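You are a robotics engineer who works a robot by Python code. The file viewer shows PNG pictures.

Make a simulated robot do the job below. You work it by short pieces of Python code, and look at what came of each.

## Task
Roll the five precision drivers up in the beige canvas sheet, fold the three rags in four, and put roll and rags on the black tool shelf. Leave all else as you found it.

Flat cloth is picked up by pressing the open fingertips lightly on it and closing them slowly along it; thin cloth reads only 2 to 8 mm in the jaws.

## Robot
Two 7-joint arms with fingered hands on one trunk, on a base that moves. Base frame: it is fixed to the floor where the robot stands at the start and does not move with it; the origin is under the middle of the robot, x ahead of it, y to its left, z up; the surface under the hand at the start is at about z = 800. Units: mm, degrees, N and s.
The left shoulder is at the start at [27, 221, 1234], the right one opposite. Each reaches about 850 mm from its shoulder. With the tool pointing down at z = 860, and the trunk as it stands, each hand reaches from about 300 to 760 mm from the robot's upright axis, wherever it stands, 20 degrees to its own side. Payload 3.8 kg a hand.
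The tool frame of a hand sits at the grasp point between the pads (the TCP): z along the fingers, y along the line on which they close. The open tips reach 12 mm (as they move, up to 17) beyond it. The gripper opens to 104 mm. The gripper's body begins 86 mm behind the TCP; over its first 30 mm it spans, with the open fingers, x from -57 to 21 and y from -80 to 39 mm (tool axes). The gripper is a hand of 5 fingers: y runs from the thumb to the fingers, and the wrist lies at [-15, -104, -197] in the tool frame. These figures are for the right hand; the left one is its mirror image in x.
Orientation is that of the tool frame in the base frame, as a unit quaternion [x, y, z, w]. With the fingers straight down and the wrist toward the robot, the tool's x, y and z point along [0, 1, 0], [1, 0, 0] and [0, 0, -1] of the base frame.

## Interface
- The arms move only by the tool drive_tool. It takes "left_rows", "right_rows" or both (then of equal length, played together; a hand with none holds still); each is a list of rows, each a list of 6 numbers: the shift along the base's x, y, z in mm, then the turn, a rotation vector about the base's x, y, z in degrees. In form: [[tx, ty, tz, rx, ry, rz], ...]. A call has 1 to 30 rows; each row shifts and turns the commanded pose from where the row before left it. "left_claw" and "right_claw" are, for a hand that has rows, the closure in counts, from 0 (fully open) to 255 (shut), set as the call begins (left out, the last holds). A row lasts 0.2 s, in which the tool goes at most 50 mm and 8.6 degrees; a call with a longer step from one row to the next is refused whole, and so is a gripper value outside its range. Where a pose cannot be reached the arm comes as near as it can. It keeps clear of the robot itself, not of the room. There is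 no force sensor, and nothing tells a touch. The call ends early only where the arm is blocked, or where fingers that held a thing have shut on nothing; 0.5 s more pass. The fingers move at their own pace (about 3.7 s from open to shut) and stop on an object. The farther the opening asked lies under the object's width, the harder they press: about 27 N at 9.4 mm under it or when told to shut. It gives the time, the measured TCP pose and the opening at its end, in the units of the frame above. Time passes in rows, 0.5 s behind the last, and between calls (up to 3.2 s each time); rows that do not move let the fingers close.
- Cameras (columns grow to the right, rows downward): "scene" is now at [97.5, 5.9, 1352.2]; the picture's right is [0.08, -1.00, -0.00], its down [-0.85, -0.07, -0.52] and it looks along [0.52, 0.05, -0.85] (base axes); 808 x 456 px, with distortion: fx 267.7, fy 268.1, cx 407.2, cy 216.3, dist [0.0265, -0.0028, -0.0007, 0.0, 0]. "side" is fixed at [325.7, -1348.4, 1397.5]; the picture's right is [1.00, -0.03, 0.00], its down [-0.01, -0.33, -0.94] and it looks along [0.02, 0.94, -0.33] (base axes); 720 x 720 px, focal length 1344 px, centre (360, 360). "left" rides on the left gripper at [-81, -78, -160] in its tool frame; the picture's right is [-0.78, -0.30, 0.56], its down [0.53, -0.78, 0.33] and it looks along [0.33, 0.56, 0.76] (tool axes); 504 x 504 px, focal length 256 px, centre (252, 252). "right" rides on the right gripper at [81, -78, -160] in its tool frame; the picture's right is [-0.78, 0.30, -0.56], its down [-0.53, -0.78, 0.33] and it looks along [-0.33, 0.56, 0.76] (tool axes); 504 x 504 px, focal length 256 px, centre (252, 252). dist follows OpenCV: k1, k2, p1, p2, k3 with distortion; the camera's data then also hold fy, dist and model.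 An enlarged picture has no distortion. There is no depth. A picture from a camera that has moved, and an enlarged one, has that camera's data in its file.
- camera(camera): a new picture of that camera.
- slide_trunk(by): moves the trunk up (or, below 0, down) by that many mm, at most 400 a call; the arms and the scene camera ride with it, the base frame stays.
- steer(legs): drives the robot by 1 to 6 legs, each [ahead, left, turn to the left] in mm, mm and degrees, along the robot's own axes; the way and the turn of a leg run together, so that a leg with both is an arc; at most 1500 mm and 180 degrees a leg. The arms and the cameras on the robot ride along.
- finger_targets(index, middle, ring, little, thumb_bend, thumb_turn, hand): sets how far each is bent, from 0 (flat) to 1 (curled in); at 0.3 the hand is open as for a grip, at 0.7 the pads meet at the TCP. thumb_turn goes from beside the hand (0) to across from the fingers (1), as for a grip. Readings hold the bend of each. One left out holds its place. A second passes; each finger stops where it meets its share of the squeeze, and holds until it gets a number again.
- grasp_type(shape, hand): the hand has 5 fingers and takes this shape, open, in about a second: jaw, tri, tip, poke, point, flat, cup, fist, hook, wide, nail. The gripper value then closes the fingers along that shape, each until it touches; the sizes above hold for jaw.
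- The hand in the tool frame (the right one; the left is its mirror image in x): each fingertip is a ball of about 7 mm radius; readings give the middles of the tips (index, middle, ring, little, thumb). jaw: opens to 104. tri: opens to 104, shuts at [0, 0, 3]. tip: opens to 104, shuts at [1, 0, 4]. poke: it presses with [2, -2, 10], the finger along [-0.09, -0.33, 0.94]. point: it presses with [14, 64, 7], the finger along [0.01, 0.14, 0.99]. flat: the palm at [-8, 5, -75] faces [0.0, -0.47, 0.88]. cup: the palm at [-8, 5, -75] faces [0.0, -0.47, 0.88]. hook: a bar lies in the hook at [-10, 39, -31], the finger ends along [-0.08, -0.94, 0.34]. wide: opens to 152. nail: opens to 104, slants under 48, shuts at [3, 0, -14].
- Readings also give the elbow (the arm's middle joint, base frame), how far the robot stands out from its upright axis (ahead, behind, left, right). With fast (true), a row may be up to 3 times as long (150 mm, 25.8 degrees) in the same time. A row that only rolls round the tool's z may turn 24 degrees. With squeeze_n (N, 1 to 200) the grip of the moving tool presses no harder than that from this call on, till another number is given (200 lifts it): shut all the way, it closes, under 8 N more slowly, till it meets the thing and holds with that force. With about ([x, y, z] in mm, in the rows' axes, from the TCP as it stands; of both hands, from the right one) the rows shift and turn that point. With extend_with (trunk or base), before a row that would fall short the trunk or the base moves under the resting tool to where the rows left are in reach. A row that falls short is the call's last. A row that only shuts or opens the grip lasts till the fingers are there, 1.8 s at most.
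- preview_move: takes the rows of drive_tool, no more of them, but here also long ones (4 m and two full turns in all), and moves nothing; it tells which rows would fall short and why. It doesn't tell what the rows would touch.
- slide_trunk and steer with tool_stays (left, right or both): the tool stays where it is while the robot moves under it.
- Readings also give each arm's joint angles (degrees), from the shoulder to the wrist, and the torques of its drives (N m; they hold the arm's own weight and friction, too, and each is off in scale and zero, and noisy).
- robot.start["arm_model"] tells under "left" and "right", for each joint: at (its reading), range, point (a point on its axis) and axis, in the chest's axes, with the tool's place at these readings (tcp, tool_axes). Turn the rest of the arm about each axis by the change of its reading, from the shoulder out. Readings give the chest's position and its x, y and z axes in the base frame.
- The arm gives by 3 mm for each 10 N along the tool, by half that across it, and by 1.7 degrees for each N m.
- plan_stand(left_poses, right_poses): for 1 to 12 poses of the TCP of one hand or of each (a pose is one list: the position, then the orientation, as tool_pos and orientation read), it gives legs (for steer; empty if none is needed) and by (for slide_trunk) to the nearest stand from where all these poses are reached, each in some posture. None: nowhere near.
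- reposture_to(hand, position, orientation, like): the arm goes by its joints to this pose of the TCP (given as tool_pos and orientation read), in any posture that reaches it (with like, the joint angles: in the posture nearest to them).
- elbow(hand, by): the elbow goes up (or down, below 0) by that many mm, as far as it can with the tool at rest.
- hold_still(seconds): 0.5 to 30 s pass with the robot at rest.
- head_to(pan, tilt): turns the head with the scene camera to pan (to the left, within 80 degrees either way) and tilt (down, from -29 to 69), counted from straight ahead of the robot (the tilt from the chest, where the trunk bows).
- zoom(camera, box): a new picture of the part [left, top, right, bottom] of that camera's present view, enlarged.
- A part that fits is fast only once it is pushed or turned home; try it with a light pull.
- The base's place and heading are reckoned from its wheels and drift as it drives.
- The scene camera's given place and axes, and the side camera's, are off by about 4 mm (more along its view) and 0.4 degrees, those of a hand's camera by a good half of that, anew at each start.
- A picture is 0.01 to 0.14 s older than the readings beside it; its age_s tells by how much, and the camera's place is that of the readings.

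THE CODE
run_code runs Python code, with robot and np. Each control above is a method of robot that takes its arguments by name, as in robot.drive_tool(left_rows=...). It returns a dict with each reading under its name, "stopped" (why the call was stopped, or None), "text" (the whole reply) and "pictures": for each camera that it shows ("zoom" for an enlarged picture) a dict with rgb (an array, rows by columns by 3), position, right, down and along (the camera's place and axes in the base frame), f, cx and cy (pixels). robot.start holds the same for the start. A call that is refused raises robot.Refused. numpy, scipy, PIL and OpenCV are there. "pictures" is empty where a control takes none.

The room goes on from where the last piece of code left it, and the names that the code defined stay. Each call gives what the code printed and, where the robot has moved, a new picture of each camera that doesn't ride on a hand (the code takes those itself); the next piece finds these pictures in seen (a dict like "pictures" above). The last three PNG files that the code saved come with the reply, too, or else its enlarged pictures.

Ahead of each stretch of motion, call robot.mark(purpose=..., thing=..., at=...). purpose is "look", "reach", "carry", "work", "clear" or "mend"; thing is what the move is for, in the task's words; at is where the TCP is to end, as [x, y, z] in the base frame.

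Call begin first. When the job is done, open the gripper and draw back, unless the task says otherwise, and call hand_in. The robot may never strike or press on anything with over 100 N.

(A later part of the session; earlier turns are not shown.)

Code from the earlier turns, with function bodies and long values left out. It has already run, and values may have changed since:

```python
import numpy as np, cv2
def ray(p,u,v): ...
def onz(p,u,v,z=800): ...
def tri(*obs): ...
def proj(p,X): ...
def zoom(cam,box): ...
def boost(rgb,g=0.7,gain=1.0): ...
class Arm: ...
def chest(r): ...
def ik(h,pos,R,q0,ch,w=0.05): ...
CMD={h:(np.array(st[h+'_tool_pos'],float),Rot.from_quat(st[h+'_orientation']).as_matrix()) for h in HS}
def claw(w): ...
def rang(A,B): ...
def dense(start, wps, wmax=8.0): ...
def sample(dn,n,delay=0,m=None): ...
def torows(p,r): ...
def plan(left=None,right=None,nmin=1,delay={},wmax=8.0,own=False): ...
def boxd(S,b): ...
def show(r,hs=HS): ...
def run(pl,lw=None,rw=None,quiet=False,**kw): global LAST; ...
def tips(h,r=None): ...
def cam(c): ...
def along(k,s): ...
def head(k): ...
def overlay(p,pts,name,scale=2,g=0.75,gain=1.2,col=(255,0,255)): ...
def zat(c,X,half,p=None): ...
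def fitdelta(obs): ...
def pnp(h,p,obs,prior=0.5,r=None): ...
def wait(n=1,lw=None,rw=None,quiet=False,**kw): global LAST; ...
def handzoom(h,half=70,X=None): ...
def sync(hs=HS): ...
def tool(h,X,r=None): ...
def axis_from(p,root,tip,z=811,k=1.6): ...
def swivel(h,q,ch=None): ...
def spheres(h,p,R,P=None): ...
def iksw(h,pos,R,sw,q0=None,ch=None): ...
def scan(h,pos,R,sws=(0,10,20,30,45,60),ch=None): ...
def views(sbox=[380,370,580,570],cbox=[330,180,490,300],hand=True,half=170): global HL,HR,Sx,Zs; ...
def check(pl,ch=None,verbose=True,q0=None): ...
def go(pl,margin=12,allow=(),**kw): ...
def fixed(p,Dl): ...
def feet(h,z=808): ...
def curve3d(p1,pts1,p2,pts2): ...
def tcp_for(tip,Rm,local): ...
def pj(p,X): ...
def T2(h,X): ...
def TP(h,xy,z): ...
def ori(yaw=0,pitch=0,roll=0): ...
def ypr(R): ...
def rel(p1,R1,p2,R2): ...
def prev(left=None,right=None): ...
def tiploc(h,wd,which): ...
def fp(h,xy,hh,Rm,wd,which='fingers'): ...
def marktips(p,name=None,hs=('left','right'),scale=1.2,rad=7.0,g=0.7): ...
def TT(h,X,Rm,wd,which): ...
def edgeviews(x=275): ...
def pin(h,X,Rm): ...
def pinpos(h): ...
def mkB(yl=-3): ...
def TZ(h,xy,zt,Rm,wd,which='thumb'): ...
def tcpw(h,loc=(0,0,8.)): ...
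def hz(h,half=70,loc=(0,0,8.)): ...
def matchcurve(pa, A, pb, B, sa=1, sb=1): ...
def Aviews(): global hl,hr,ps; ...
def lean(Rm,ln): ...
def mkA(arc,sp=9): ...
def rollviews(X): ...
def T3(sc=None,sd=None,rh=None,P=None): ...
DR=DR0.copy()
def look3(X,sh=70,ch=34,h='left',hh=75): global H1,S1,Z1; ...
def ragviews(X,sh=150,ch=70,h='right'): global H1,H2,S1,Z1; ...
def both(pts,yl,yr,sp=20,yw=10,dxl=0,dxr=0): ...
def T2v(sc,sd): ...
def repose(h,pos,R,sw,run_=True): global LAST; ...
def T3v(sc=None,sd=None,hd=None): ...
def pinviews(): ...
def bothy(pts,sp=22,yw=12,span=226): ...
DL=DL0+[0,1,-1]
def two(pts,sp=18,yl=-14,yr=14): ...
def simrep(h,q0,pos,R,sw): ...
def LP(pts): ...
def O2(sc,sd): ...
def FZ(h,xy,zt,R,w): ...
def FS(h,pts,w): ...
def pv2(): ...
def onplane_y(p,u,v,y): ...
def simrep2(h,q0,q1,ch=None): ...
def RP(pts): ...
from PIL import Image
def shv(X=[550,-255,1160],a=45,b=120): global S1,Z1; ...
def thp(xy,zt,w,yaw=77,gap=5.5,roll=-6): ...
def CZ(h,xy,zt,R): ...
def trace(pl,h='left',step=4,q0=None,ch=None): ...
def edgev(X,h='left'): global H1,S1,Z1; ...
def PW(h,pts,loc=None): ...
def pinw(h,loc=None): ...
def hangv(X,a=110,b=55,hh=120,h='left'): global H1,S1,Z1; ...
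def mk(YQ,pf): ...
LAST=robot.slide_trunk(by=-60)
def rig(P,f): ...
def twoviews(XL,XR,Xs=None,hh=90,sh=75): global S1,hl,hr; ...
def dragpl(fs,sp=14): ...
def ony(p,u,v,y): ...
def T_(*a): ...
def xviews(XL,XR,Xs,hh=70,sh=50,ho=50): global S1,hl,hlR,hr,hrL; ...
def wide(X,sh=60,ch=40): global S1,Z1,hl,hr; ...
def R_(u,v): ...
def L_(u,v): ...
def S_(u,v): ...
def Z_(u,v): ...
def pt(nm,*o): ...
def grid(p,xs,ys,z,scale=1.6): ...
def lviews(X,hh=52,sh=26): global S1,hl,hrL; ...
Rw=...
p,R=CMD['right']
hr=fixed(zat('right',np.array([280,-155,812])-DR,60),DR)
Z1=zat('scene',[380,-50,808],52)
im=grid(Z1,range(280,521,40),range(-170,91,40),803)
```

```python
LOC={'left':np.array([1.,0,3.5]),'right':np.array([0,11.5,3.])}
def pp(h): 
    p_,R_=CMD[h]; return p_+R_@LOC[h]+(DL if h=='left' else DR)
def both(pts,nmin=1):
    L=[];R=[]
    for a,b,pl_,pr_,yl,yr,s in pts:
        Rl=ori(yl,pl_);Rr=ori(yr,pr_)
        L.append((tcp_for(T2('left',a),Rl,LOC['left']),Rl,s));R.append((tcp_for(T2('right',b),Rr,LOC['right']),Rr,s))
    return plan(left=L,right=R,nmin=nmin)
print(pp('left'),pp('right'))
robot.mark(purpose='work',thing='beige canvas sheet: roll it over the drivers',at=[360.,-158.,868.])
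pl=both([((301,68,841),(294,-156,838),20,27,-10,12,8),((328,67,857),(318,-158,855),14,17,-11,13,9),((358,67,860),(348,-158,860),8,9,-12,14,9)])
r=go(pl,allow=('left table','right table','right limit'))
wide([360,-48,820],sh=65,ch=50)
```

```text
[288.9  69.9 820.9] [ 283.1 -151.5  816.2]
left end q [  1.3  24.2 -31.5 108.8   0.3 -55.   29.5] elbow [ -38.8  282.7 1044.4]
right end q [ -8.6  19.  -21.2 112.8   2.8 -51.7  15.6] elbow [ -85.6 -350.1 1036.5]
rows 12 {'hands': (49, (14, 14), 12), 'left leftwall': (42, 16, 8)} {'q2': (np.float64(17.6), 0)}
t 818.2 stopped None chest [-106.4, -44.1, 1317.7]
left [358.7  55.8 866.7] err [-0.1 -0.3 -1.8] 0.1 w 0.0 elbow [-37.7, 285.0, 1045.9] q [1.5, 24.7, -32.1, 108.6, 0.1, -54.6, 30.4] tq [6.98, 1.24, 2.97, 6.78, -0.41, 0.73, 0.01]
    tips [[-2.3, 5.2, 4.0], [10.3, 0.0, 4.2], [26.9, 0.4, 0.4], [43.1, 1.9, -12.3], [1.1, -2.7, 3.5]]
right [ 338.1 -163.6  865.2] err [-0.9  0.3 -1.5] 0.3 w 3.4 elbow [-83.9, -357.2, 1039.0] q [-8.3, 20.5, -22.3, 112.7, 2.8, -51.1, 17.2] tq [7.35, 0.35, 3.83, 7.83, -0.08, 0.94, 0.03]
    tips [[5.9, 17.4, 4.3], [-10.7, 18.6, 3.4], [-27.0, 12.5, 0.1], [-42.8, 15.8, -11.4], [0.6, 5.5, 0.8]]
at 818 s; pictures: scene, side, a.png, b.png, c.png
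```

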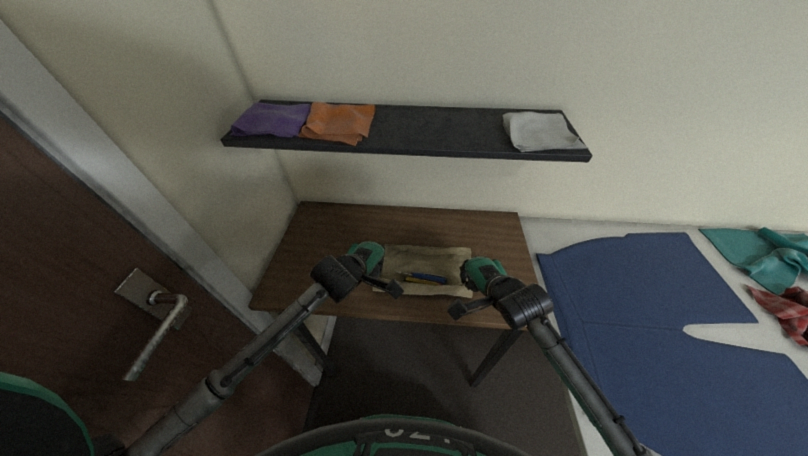

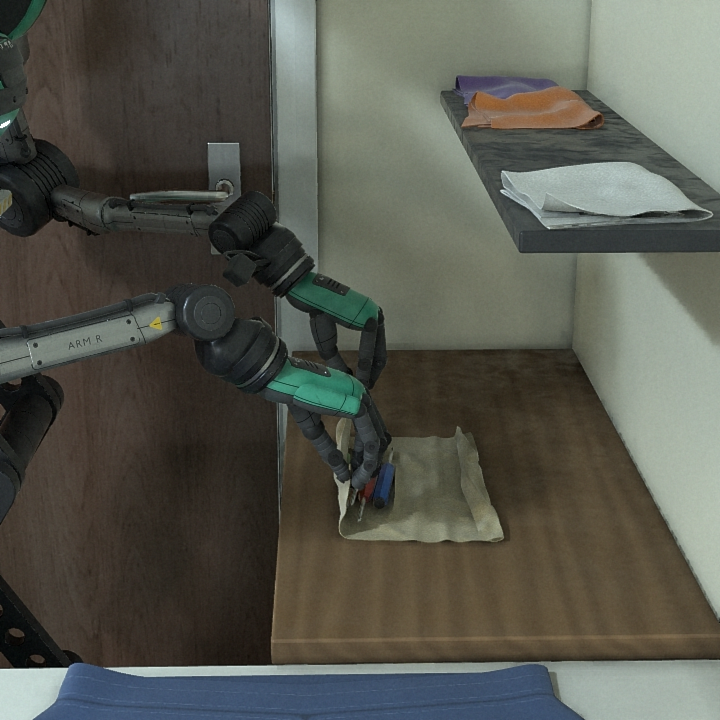

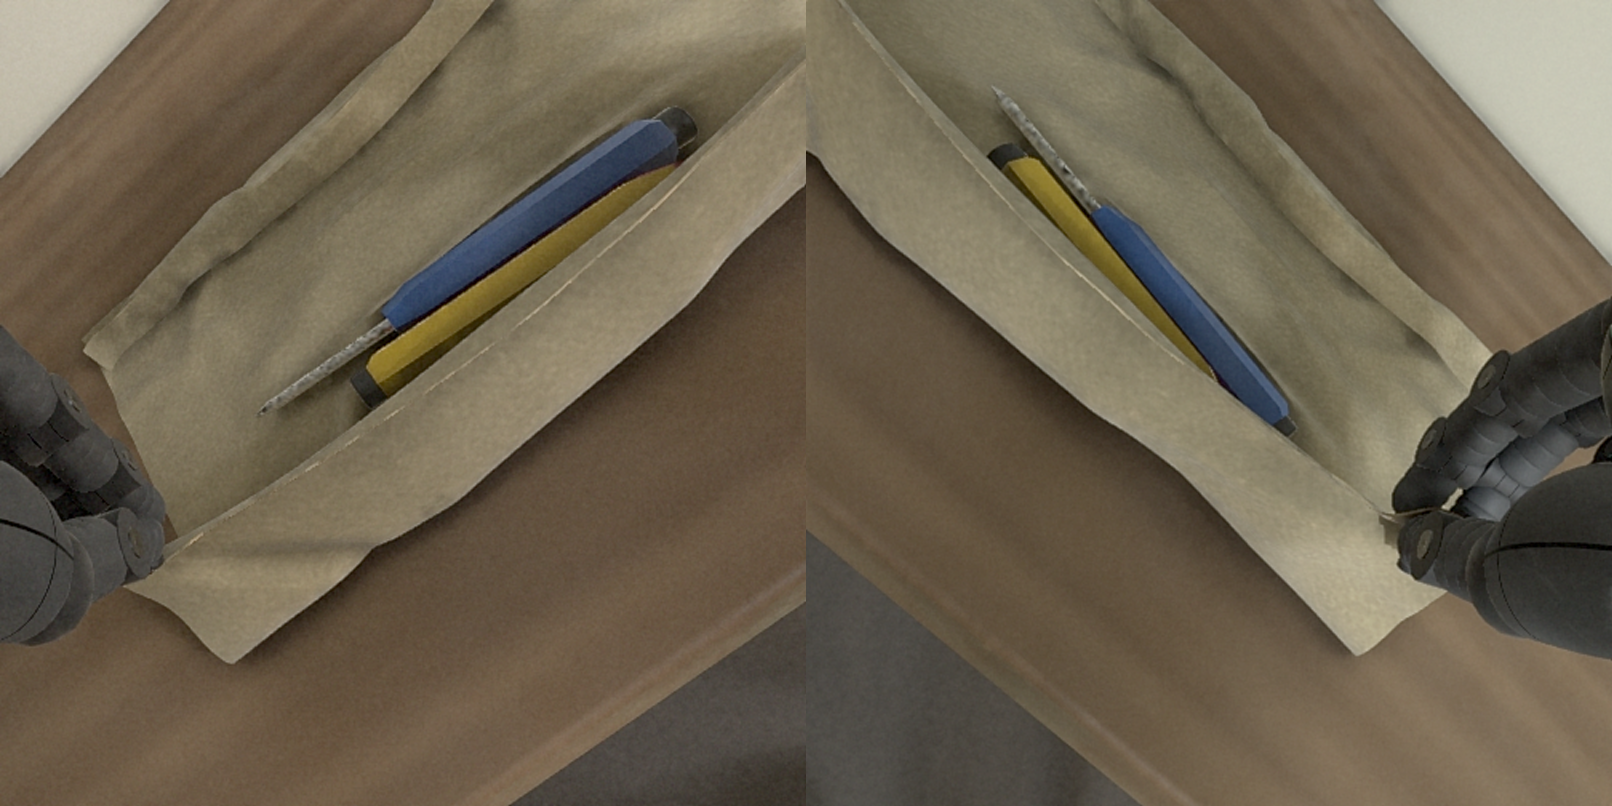

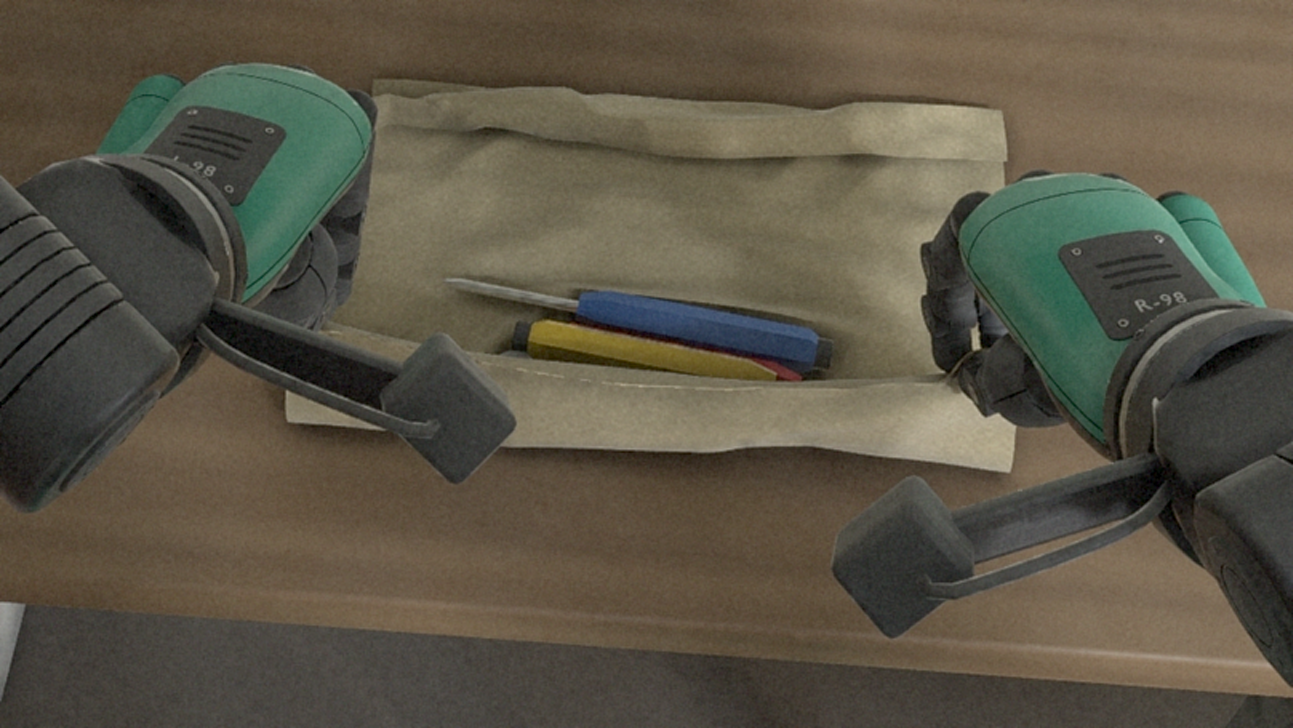

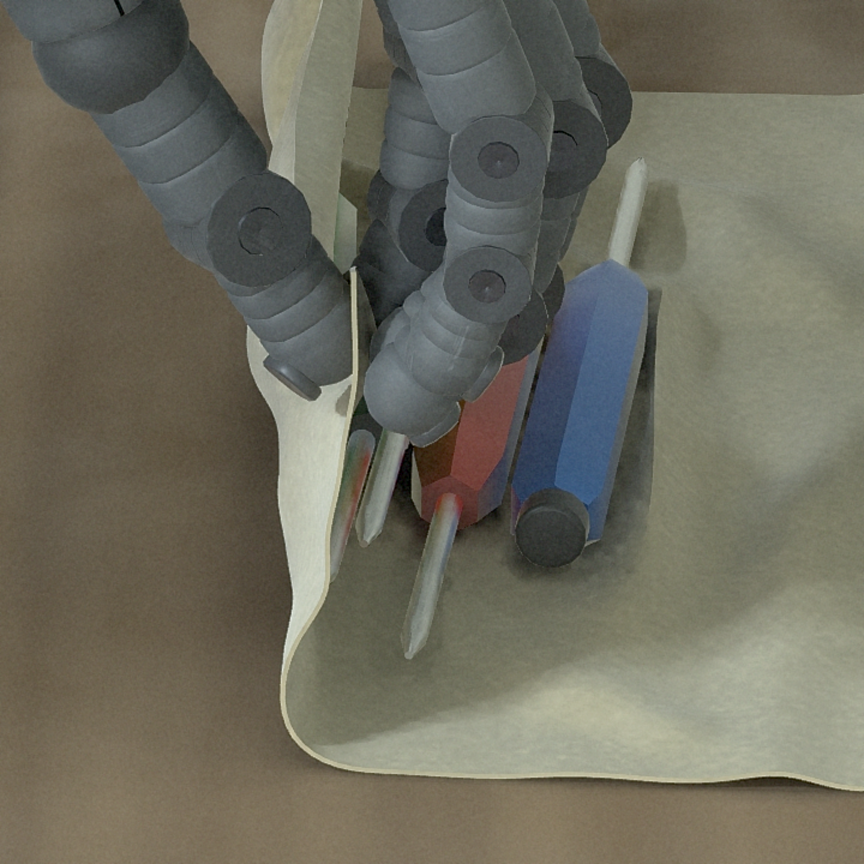

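```python
pl=both([((380,67,858),(374,-158,858),4,4,-8,16,7),((400,67,852),(396,-158,852),0,0,-5,18,7)])
res=check(pl); trace(pl,'left',2)
```

```text
left end q [ 12.4  17.1 -31.7  96.4   2.8 -64.5  30.5] elbow [  15.6  247.8 1044.6]
right end q [  7.8  18.8 -24.6  99.4  14.4 -60.9   9.5] elbow [  -6.3 -347.9 1042.3]
rows 9 {'hands': (36, (14, 14), 9), 'left lever': (36, 16, 6)} {'q2': (np.float64(17.1), 9)}
0 [359.  56. 868.] E [ -37.  285. 1046.] q [  2.  25. -32. 109.   0. -55.  30.] sw 29
2 [367.  56. 868.] E [ -27.  278. 1045.] q [  4.  23. -32. 107.   1. -57.  30.] sw 28
4 [378.  56. 867.] E [ -14.  268. 1043.] q [  6.  21. -32. 104.   1. -60.  31.] sw 27
6 [389.  56. 865.] E [  -1.  259. 1043.] q [  9.  19. -32. 101.   2. -62.  31.] sw 26
8 [399.  56. 861.] E [  12.  250. 1044.] q [ 12.  18. -32.  97.   3. -64.  30.] sw 25
9 [401.  56. 860.] E [  16.  248. 1045.] q [ 12.  17. -32.  96.   3. -64.  30.] sw 25
at 818 s; pictures: none, as the robot has not moved
```

```python
robot.mark(purpose='work',thing='beige canvas sheet: roll it over the drivers',at=[388.,-164.,860.])
r=go(pl,allow=('left table','right table','right limit'))
wide([385,-48,820],sh=55,ch=46)
```

```text
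left end q [ 12.4  17.1 -31.7  96.4   2.8 -64.5  30.5] elbow [  15.6  247.8 1044.6]
right end q [  7.8  18.8 -24.6  99.4  14.4 -60.9   9.5] elbow [  -6.3 -347.9 1042.3]
rows 9 {'hands': (36, (14, 14), 9), 'left lever': (36, 16, 6)} {'q2': (np.float64(17.1), 9)}
t 820.5 stopped None chest [-106.4, -44.0, 1317.7]
left [401.2  56.4 858.3] err [-0.2  0.4 -2.2] 0.3 w 0.0 elbow [15.0, 246.9, 1044.2] q [12.2, 16.8, -31.5, 96.1, 2.5, -64.4, 30.4] tq [9.1, 0.57, 2.7, 7.03, -0.38, 0.62, -0.01]
    tips [[-2.3, 5.2, 4.0], [10.3, 0.0, 4.2], [26.9, 0.4, 0.4], [43.1, 1.9, -12.3], [1.1, -2.7, 3.5]]
right [ 386.8 -163.8  859.6] err [-0.8  0.8 -0.9] 0.2 w 3.4 elbow [-6.8, -348.1, 1042.0] q [7.6, 18.9, -24.6, 99.5, 14.6, -60.8, 9.7] tq [9.67, 0.36, 4.51, 7.12, -0.01, 0.83, 0.1]
    tips [[5.9, 17.4, 4.3], [-10.7, 18.6, 3.4], [-27.0, 12.5, 0.1], [-42.8, 15.8, -11.4], [0.6, 5.5, 0.8]]
at 820 s; pictures: scene, side, a.png, b.png, c.png
```

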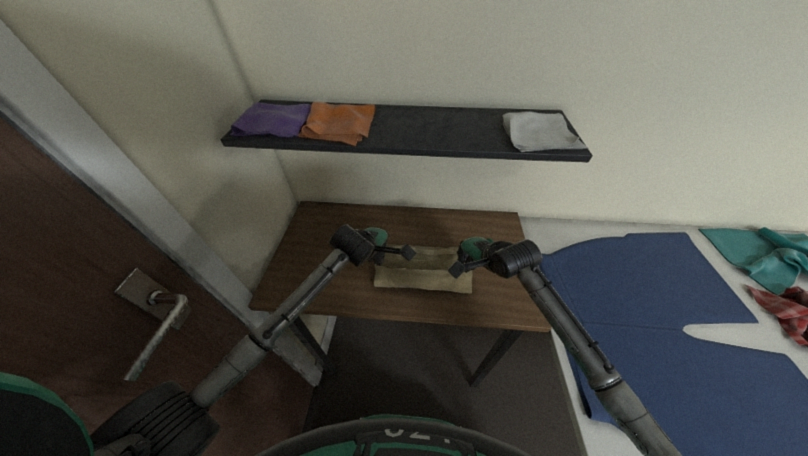

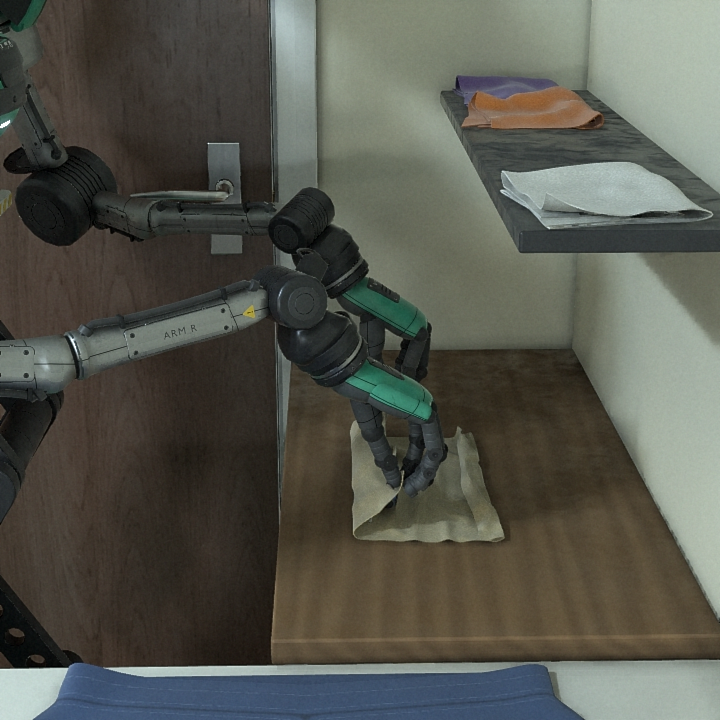

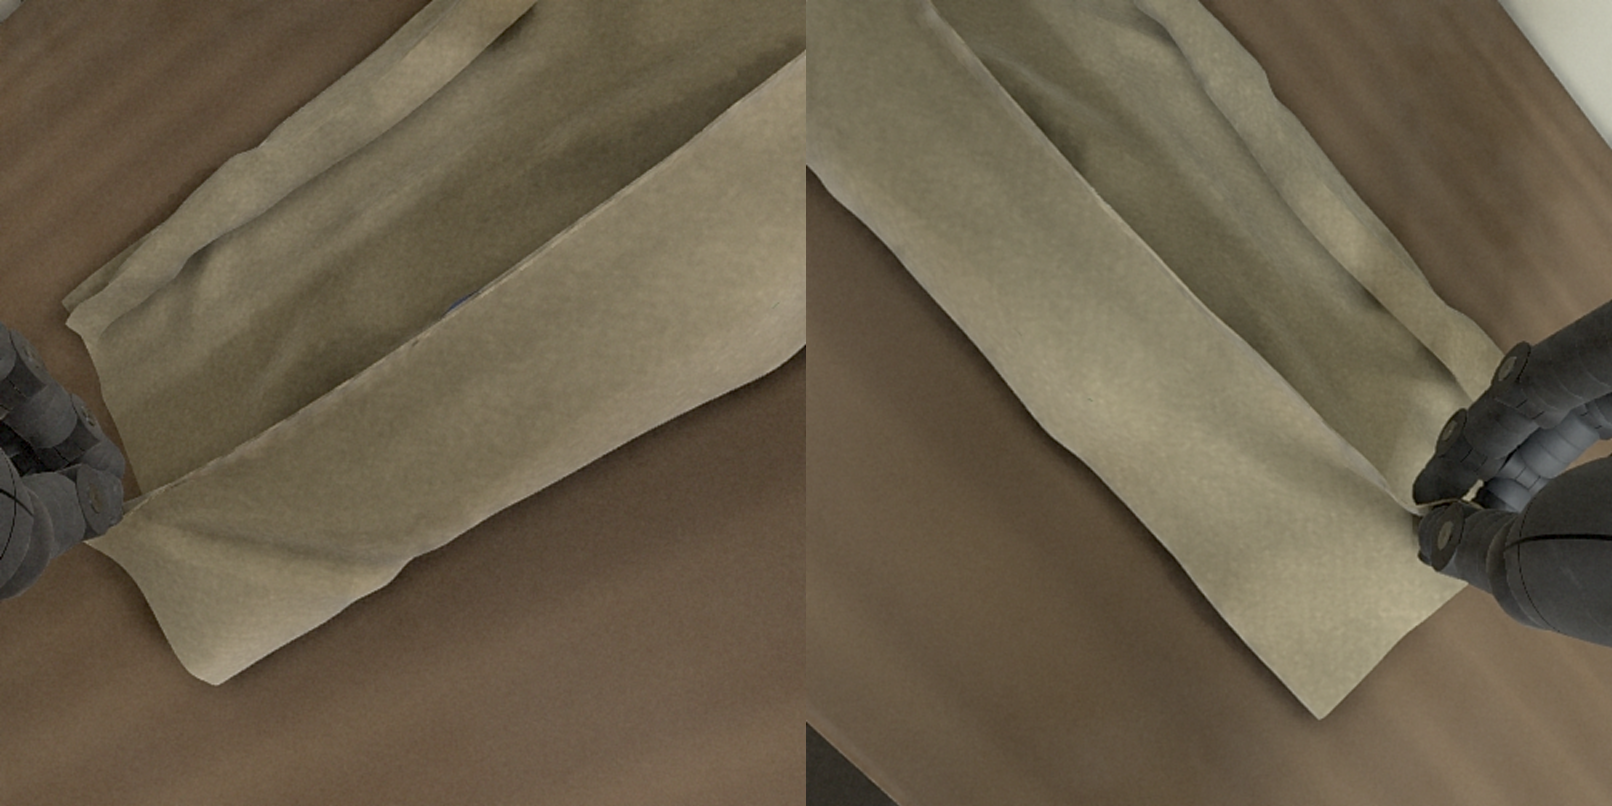

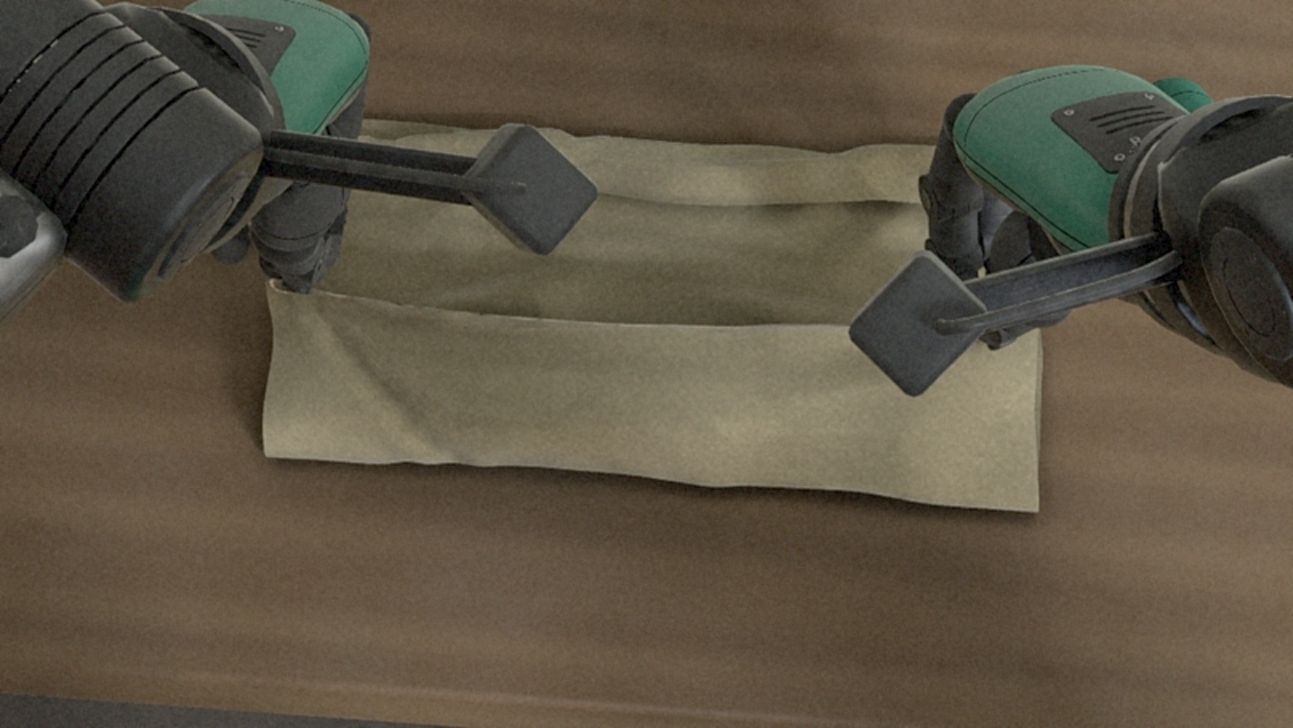

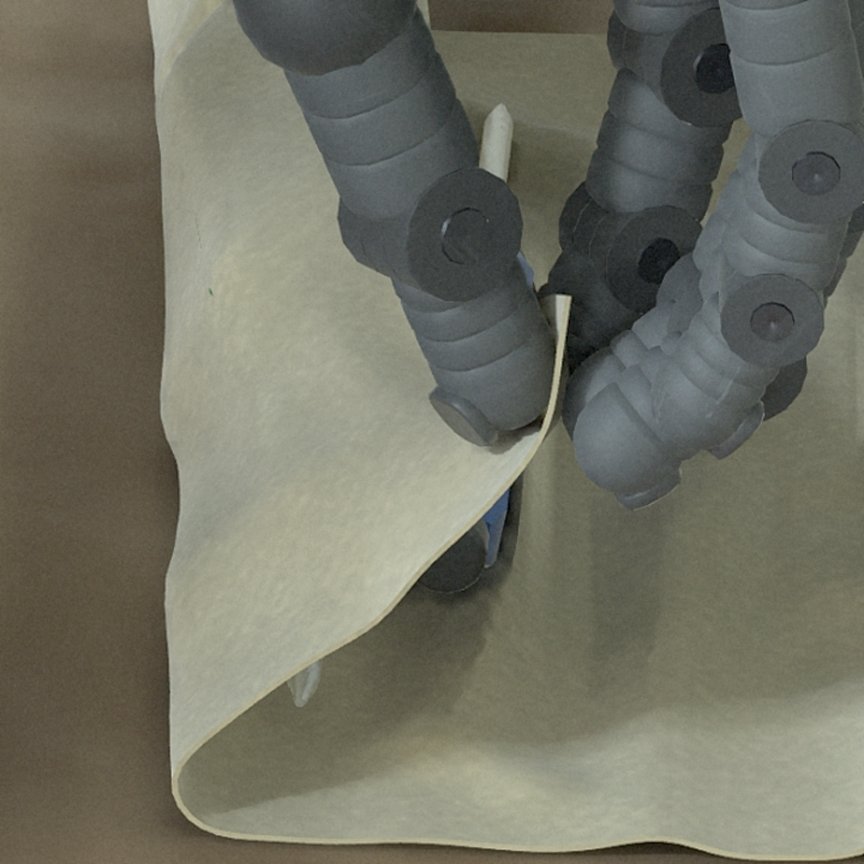

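```python
pl=both([((407,67,838),(403,-158,838),-5,-5,-5,18,6),((406,67,824),(401,-158,825),-10,-10,-5,18,5),((403,67,816),(397,-158,817),-13,-13,-5,18,4)])
robot.mark(purpose='work',thing='beige canvas sheet: roll it over the drivers',at=[388.,-164.,825.])
r=go(pl,allow=('left table','right table','right limit'))
wide([385,-48,815],sh=50,ch=46)
```

```text
left end q [ 20.6  12.2 -31.6  81.2  10.4 -70.4  24.9] elbow [  55.2  223.4 1054.2]
right end q [ 16.8  14.7 -27.2  85.9  17.  -70.    7.5] elbow [  37.1 -326.3 1049.8]
rows 9 {'hands': (22, (14, 14), 9), 'left lever': (39, 16, 1)} {'q2': (np.float64(12.2), 9)}
t 822.7 stopped None chest [-106.5, -44.0, 1317.7]
left [404.9  55.8 822.6] err [-0.3 -0.1 -1.8] 0.2 w 0.0 elbow [54.1, 222.9, 1054.1] q [20.4, 12.1, -31.5, 81.1, 10.3, -70.1, 25.0] tq [11.5, -0.49, 2.54, 6.54, -0.12, 0.37, -0.04]
    tips [[-6.6, 4.5, 4.0], [10.3, 0.0, 4.2], [26.9, 0.4, 0.4], [43.1, 1.9, -12.3], [-0.2, -0.4, 1.5]]
right [ 388.9 -164.3  826.5] err [-0.6 -0.  -1.5] 0.2 w 3.4 elbow [36.0, -326.0, 1049.9] q [16.6, 14.7, -27.2, 85.9, 17.1, -69.7, 7.5] tq [12.09, -0.42, 3.94, 6.84, 0.12, 0.64, 0.06]
    tips [[5.9, 17.4, 4.3], [-10.7, 18.6, 3.4], [-27.0, 12.5, 0.1], [-42.8, 15.8, -11.4], [0.6, 5.5, 0.8]]
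at 823 s; pictures: scene, side, a.png, b.png, c.png
```

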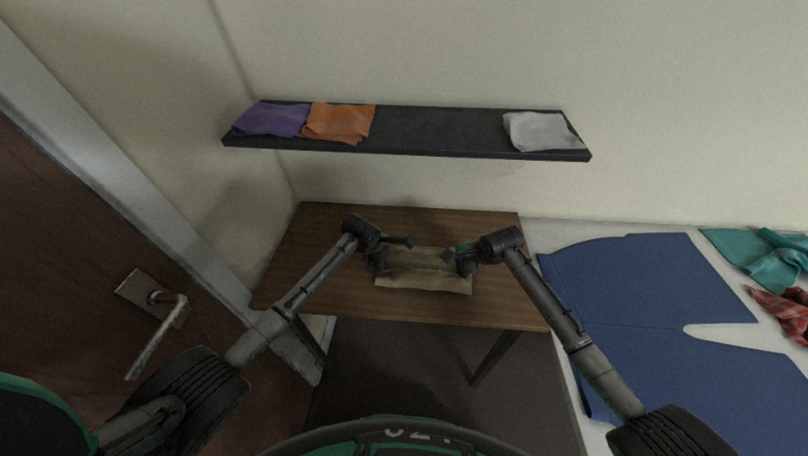

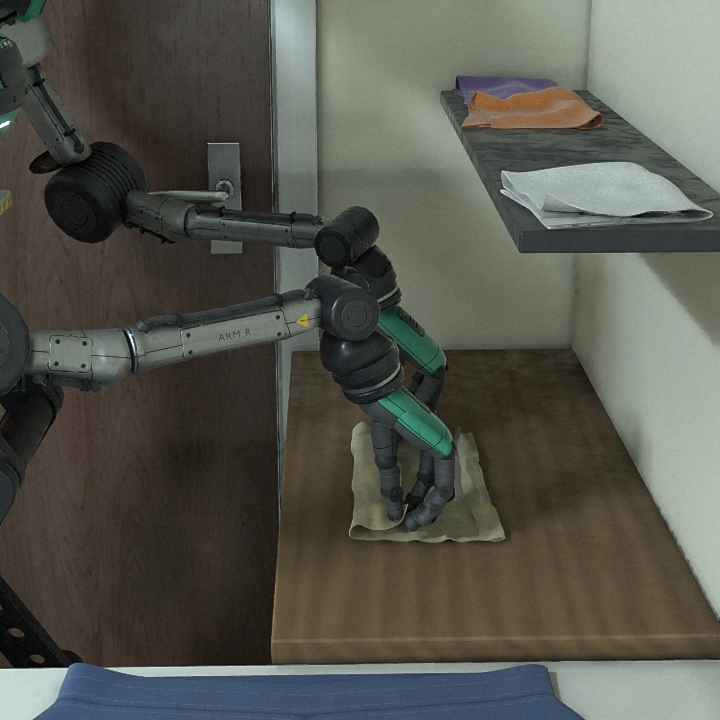

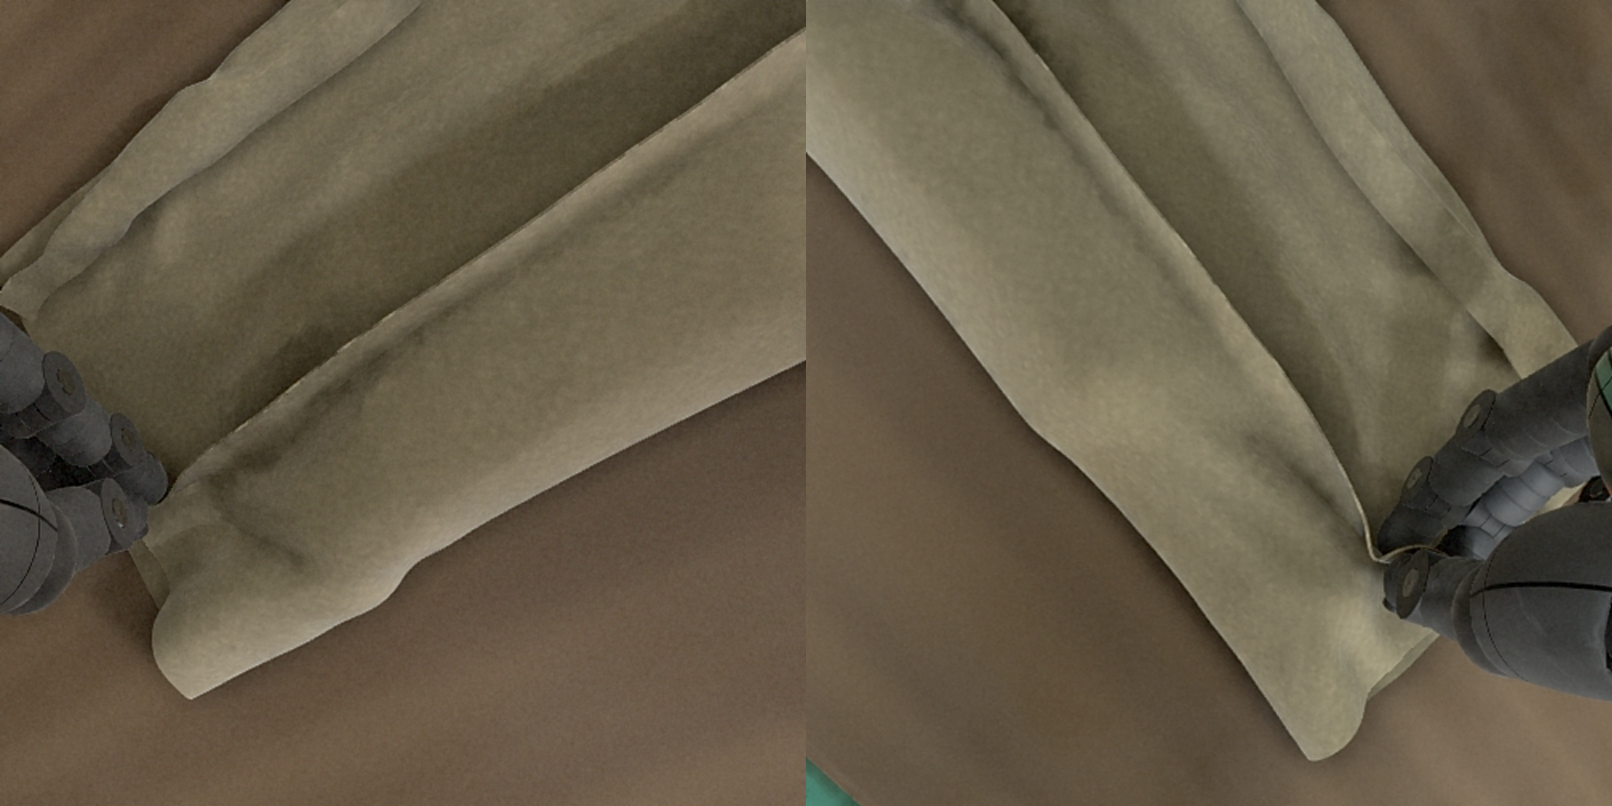

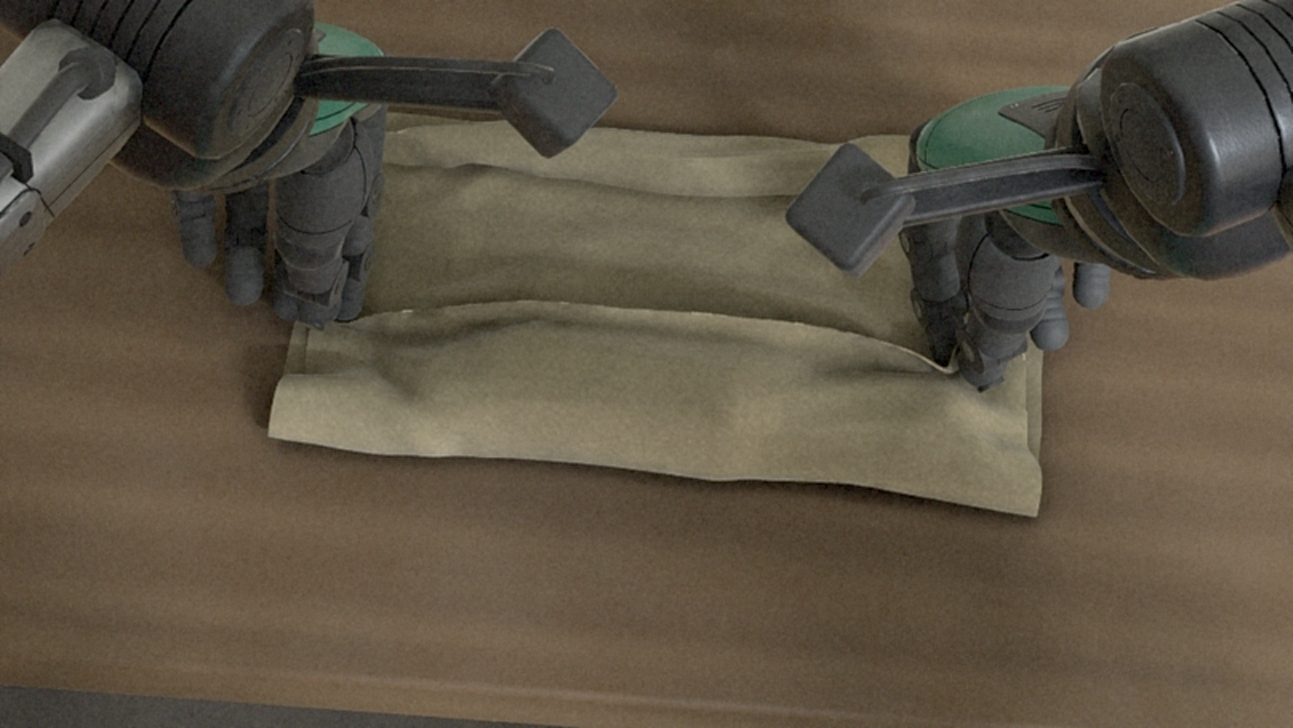

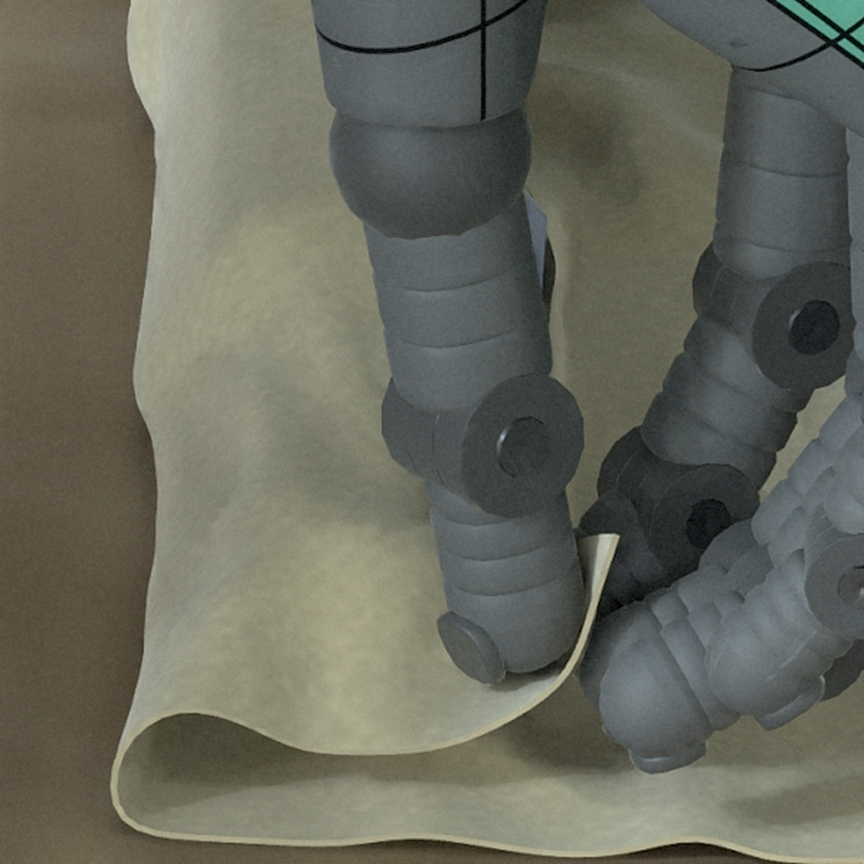

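```python
tL=tips('left')[4]+DL; tR=tips('right')[4]+DR; print(tL,tR)
W0=16
robot.mark(purpose='clear',thing='beige canvas sheet',at=[470.,-150.,855.])
L=[(TZ('left',tL[:2]+[dx,0],zt,ori(-5,p),w),ori(-5,p),s) for dx,zt,p,w,s in [(0,820,-6,10,3),(2,819,2,W0,3),(14,817.5,8,W0,5)]]
R=[(TZ('right',tR[:2]+[dx,0],zt,ori(17,p),w),ori(17,p),s) for dx,zt,p,w,s in [(0,822,-6,10,3),(3,820,2,W0,3),(16,818,8,W0,5)]]
r=go(plan(left=L,right=R),lw=W0,rw=W0,allow=('left table','right table','right limit'))
L=[(CMD['left'][0]+[10,0,18],ori(-6,12),10),(pin('left',[468,56,850],ori(-8,20)),ori(-8,20),18)]
R=[(CMD['right'][0]+[10,0,18],ori(16,12),10),(pin('right',[468,-152,850],ori(15,20)),ori(15,20),18)]
r=go(plan(left=L,right=R),allow=('left table','right table','right limit'))
XL=np.array([476,50,808.]); XR=np.array([478,-150,805.])
hl=fixed(zat('left',XL-DL,70),DL); hr=fixed(zat('right',XR-DR,70),DR)
Image.fromarray(np.hstack([grid(hl,range(420,521,20),range(-20,101,20),808),grid(hr,range(420,521,20),range(-200,-79,20),805)])).save('a.png')
Z1=zat('scene',[420,-50,810],46); marktips(Z1,'b.png',hs=(),scale=1.6)
S1=zat('side',[425,-120,815],85); marktips(S1,'c.png',hs=(),scale=1.4)
```

```text
[402.7  65.7 816.2] [ 391.1 -159.1  819. ]
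left end q [ 12.2  14.2 -31.8  85.7  -5.1 -48.4  33.6] elbow [  15.3  233.6 1041.2]
right end q [  9.   15.8 -25.4  87.7  11.1 -44.    9.5] elbow [   0.2 -332.7 1039.8]
rows 12 {'hands': (18, (14, 14), 7)} {'q2': (np.float64(12.1), 0)}
t 825.5 stopped None chest [-106.6, -44.2, 1317.7]
left [433.2  53.9 820.3] err [-0.5 -0.4 -2.2] 0.4 w 15.6 elbow [14.0, 233.1, 1040.9] q [12.0, 14.1, -31.8, 85.5, -5.8, -48.0, 34.1] tq [9.27, -0.33, 2.27, 7.11, -0.38, 0.57, 0.01]
    tips [[-5.9, 15.2, 4.5], [11.5, 14.9, 4.5], [26.8, 15.2, 0.2], [43.9, 16.5, -12.0], [-0.3, -16.0, 3.0]]
right [ 423.6 -157.8  822.5] err [-0.9 -0.2 -0.5] 0.2 w 17.7 elbow [-1.2, -333.9, 1040.0] q [8.9, 16.0, -25.3, 87.9, 11.4, -43.8, 9.4] tq [10.91, -0.13, 3.37, 6.7, 0.09, 0.98, 0.0]
    tips [[5.9, 14.6, 4.0], [-10.8, 14.6, 3.3], [-27.6, 16.4, 0.3], [-43.1, 18.1, -11.9], [-0.6, -15.9, 3.3]]
left end q [ 12.3  14.3 -30.9  86.3 -11.2 -37.7  35.6] elbow [  15.8  234.  1041.5]
right end q [  9.9  13.7 -22.9  86.4   6.6 -33.3  11.3] elbow [   5.4 -323.3 1038.9]
rows 6 {'hands': (32, (14, 14), 0)} {'q2': (np.float64(14.3), 6)}
t 827.2 stopped None chest [-106.4, -44.1, 1317.7]
left [468.6  45.9 857.4] err [-0.5 -0.2 -1.7] 0.2 w 15.8 elbow [15.1, 232.9, 1041.1] q [12.0, 14.0, -30.7, 86.2, -11.7, -37.5, 35.7] tq [10.33, -0.45, 2.25, 7.31, -0.36, 0.67, -0.07]
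    tips [[-5.9, 15.2, 4.5], [11.5, 14.9, 4.5], [26.8, 15.2, 0.2], [43.9, 16.5, -12.0], [-0.3, -16.0, 3.0]]
right [ 468.8 -154.8  858.6] err [-1.3  0.3 -1. ] 0.1 w 17.7 elbow [4.0, -322.9, 1038.0] q [9.6, 13.6, -22.8, 86.7, 6.3, -33.1, 11.4] tq [10.59, -0.54, 3.3, 7.9, 0.04, 1.22, 0.02]
    tips [[5.9, 14.6, 4.0], [-10.8, 14.6, 3.3], [-27.6, 16.4, 0.3], [-43.1, 18.1, -11.9], [-0.6, -15.9, 3.3]]
at 827 s; pictures: scene, side, a.png, b.png, c.png
```

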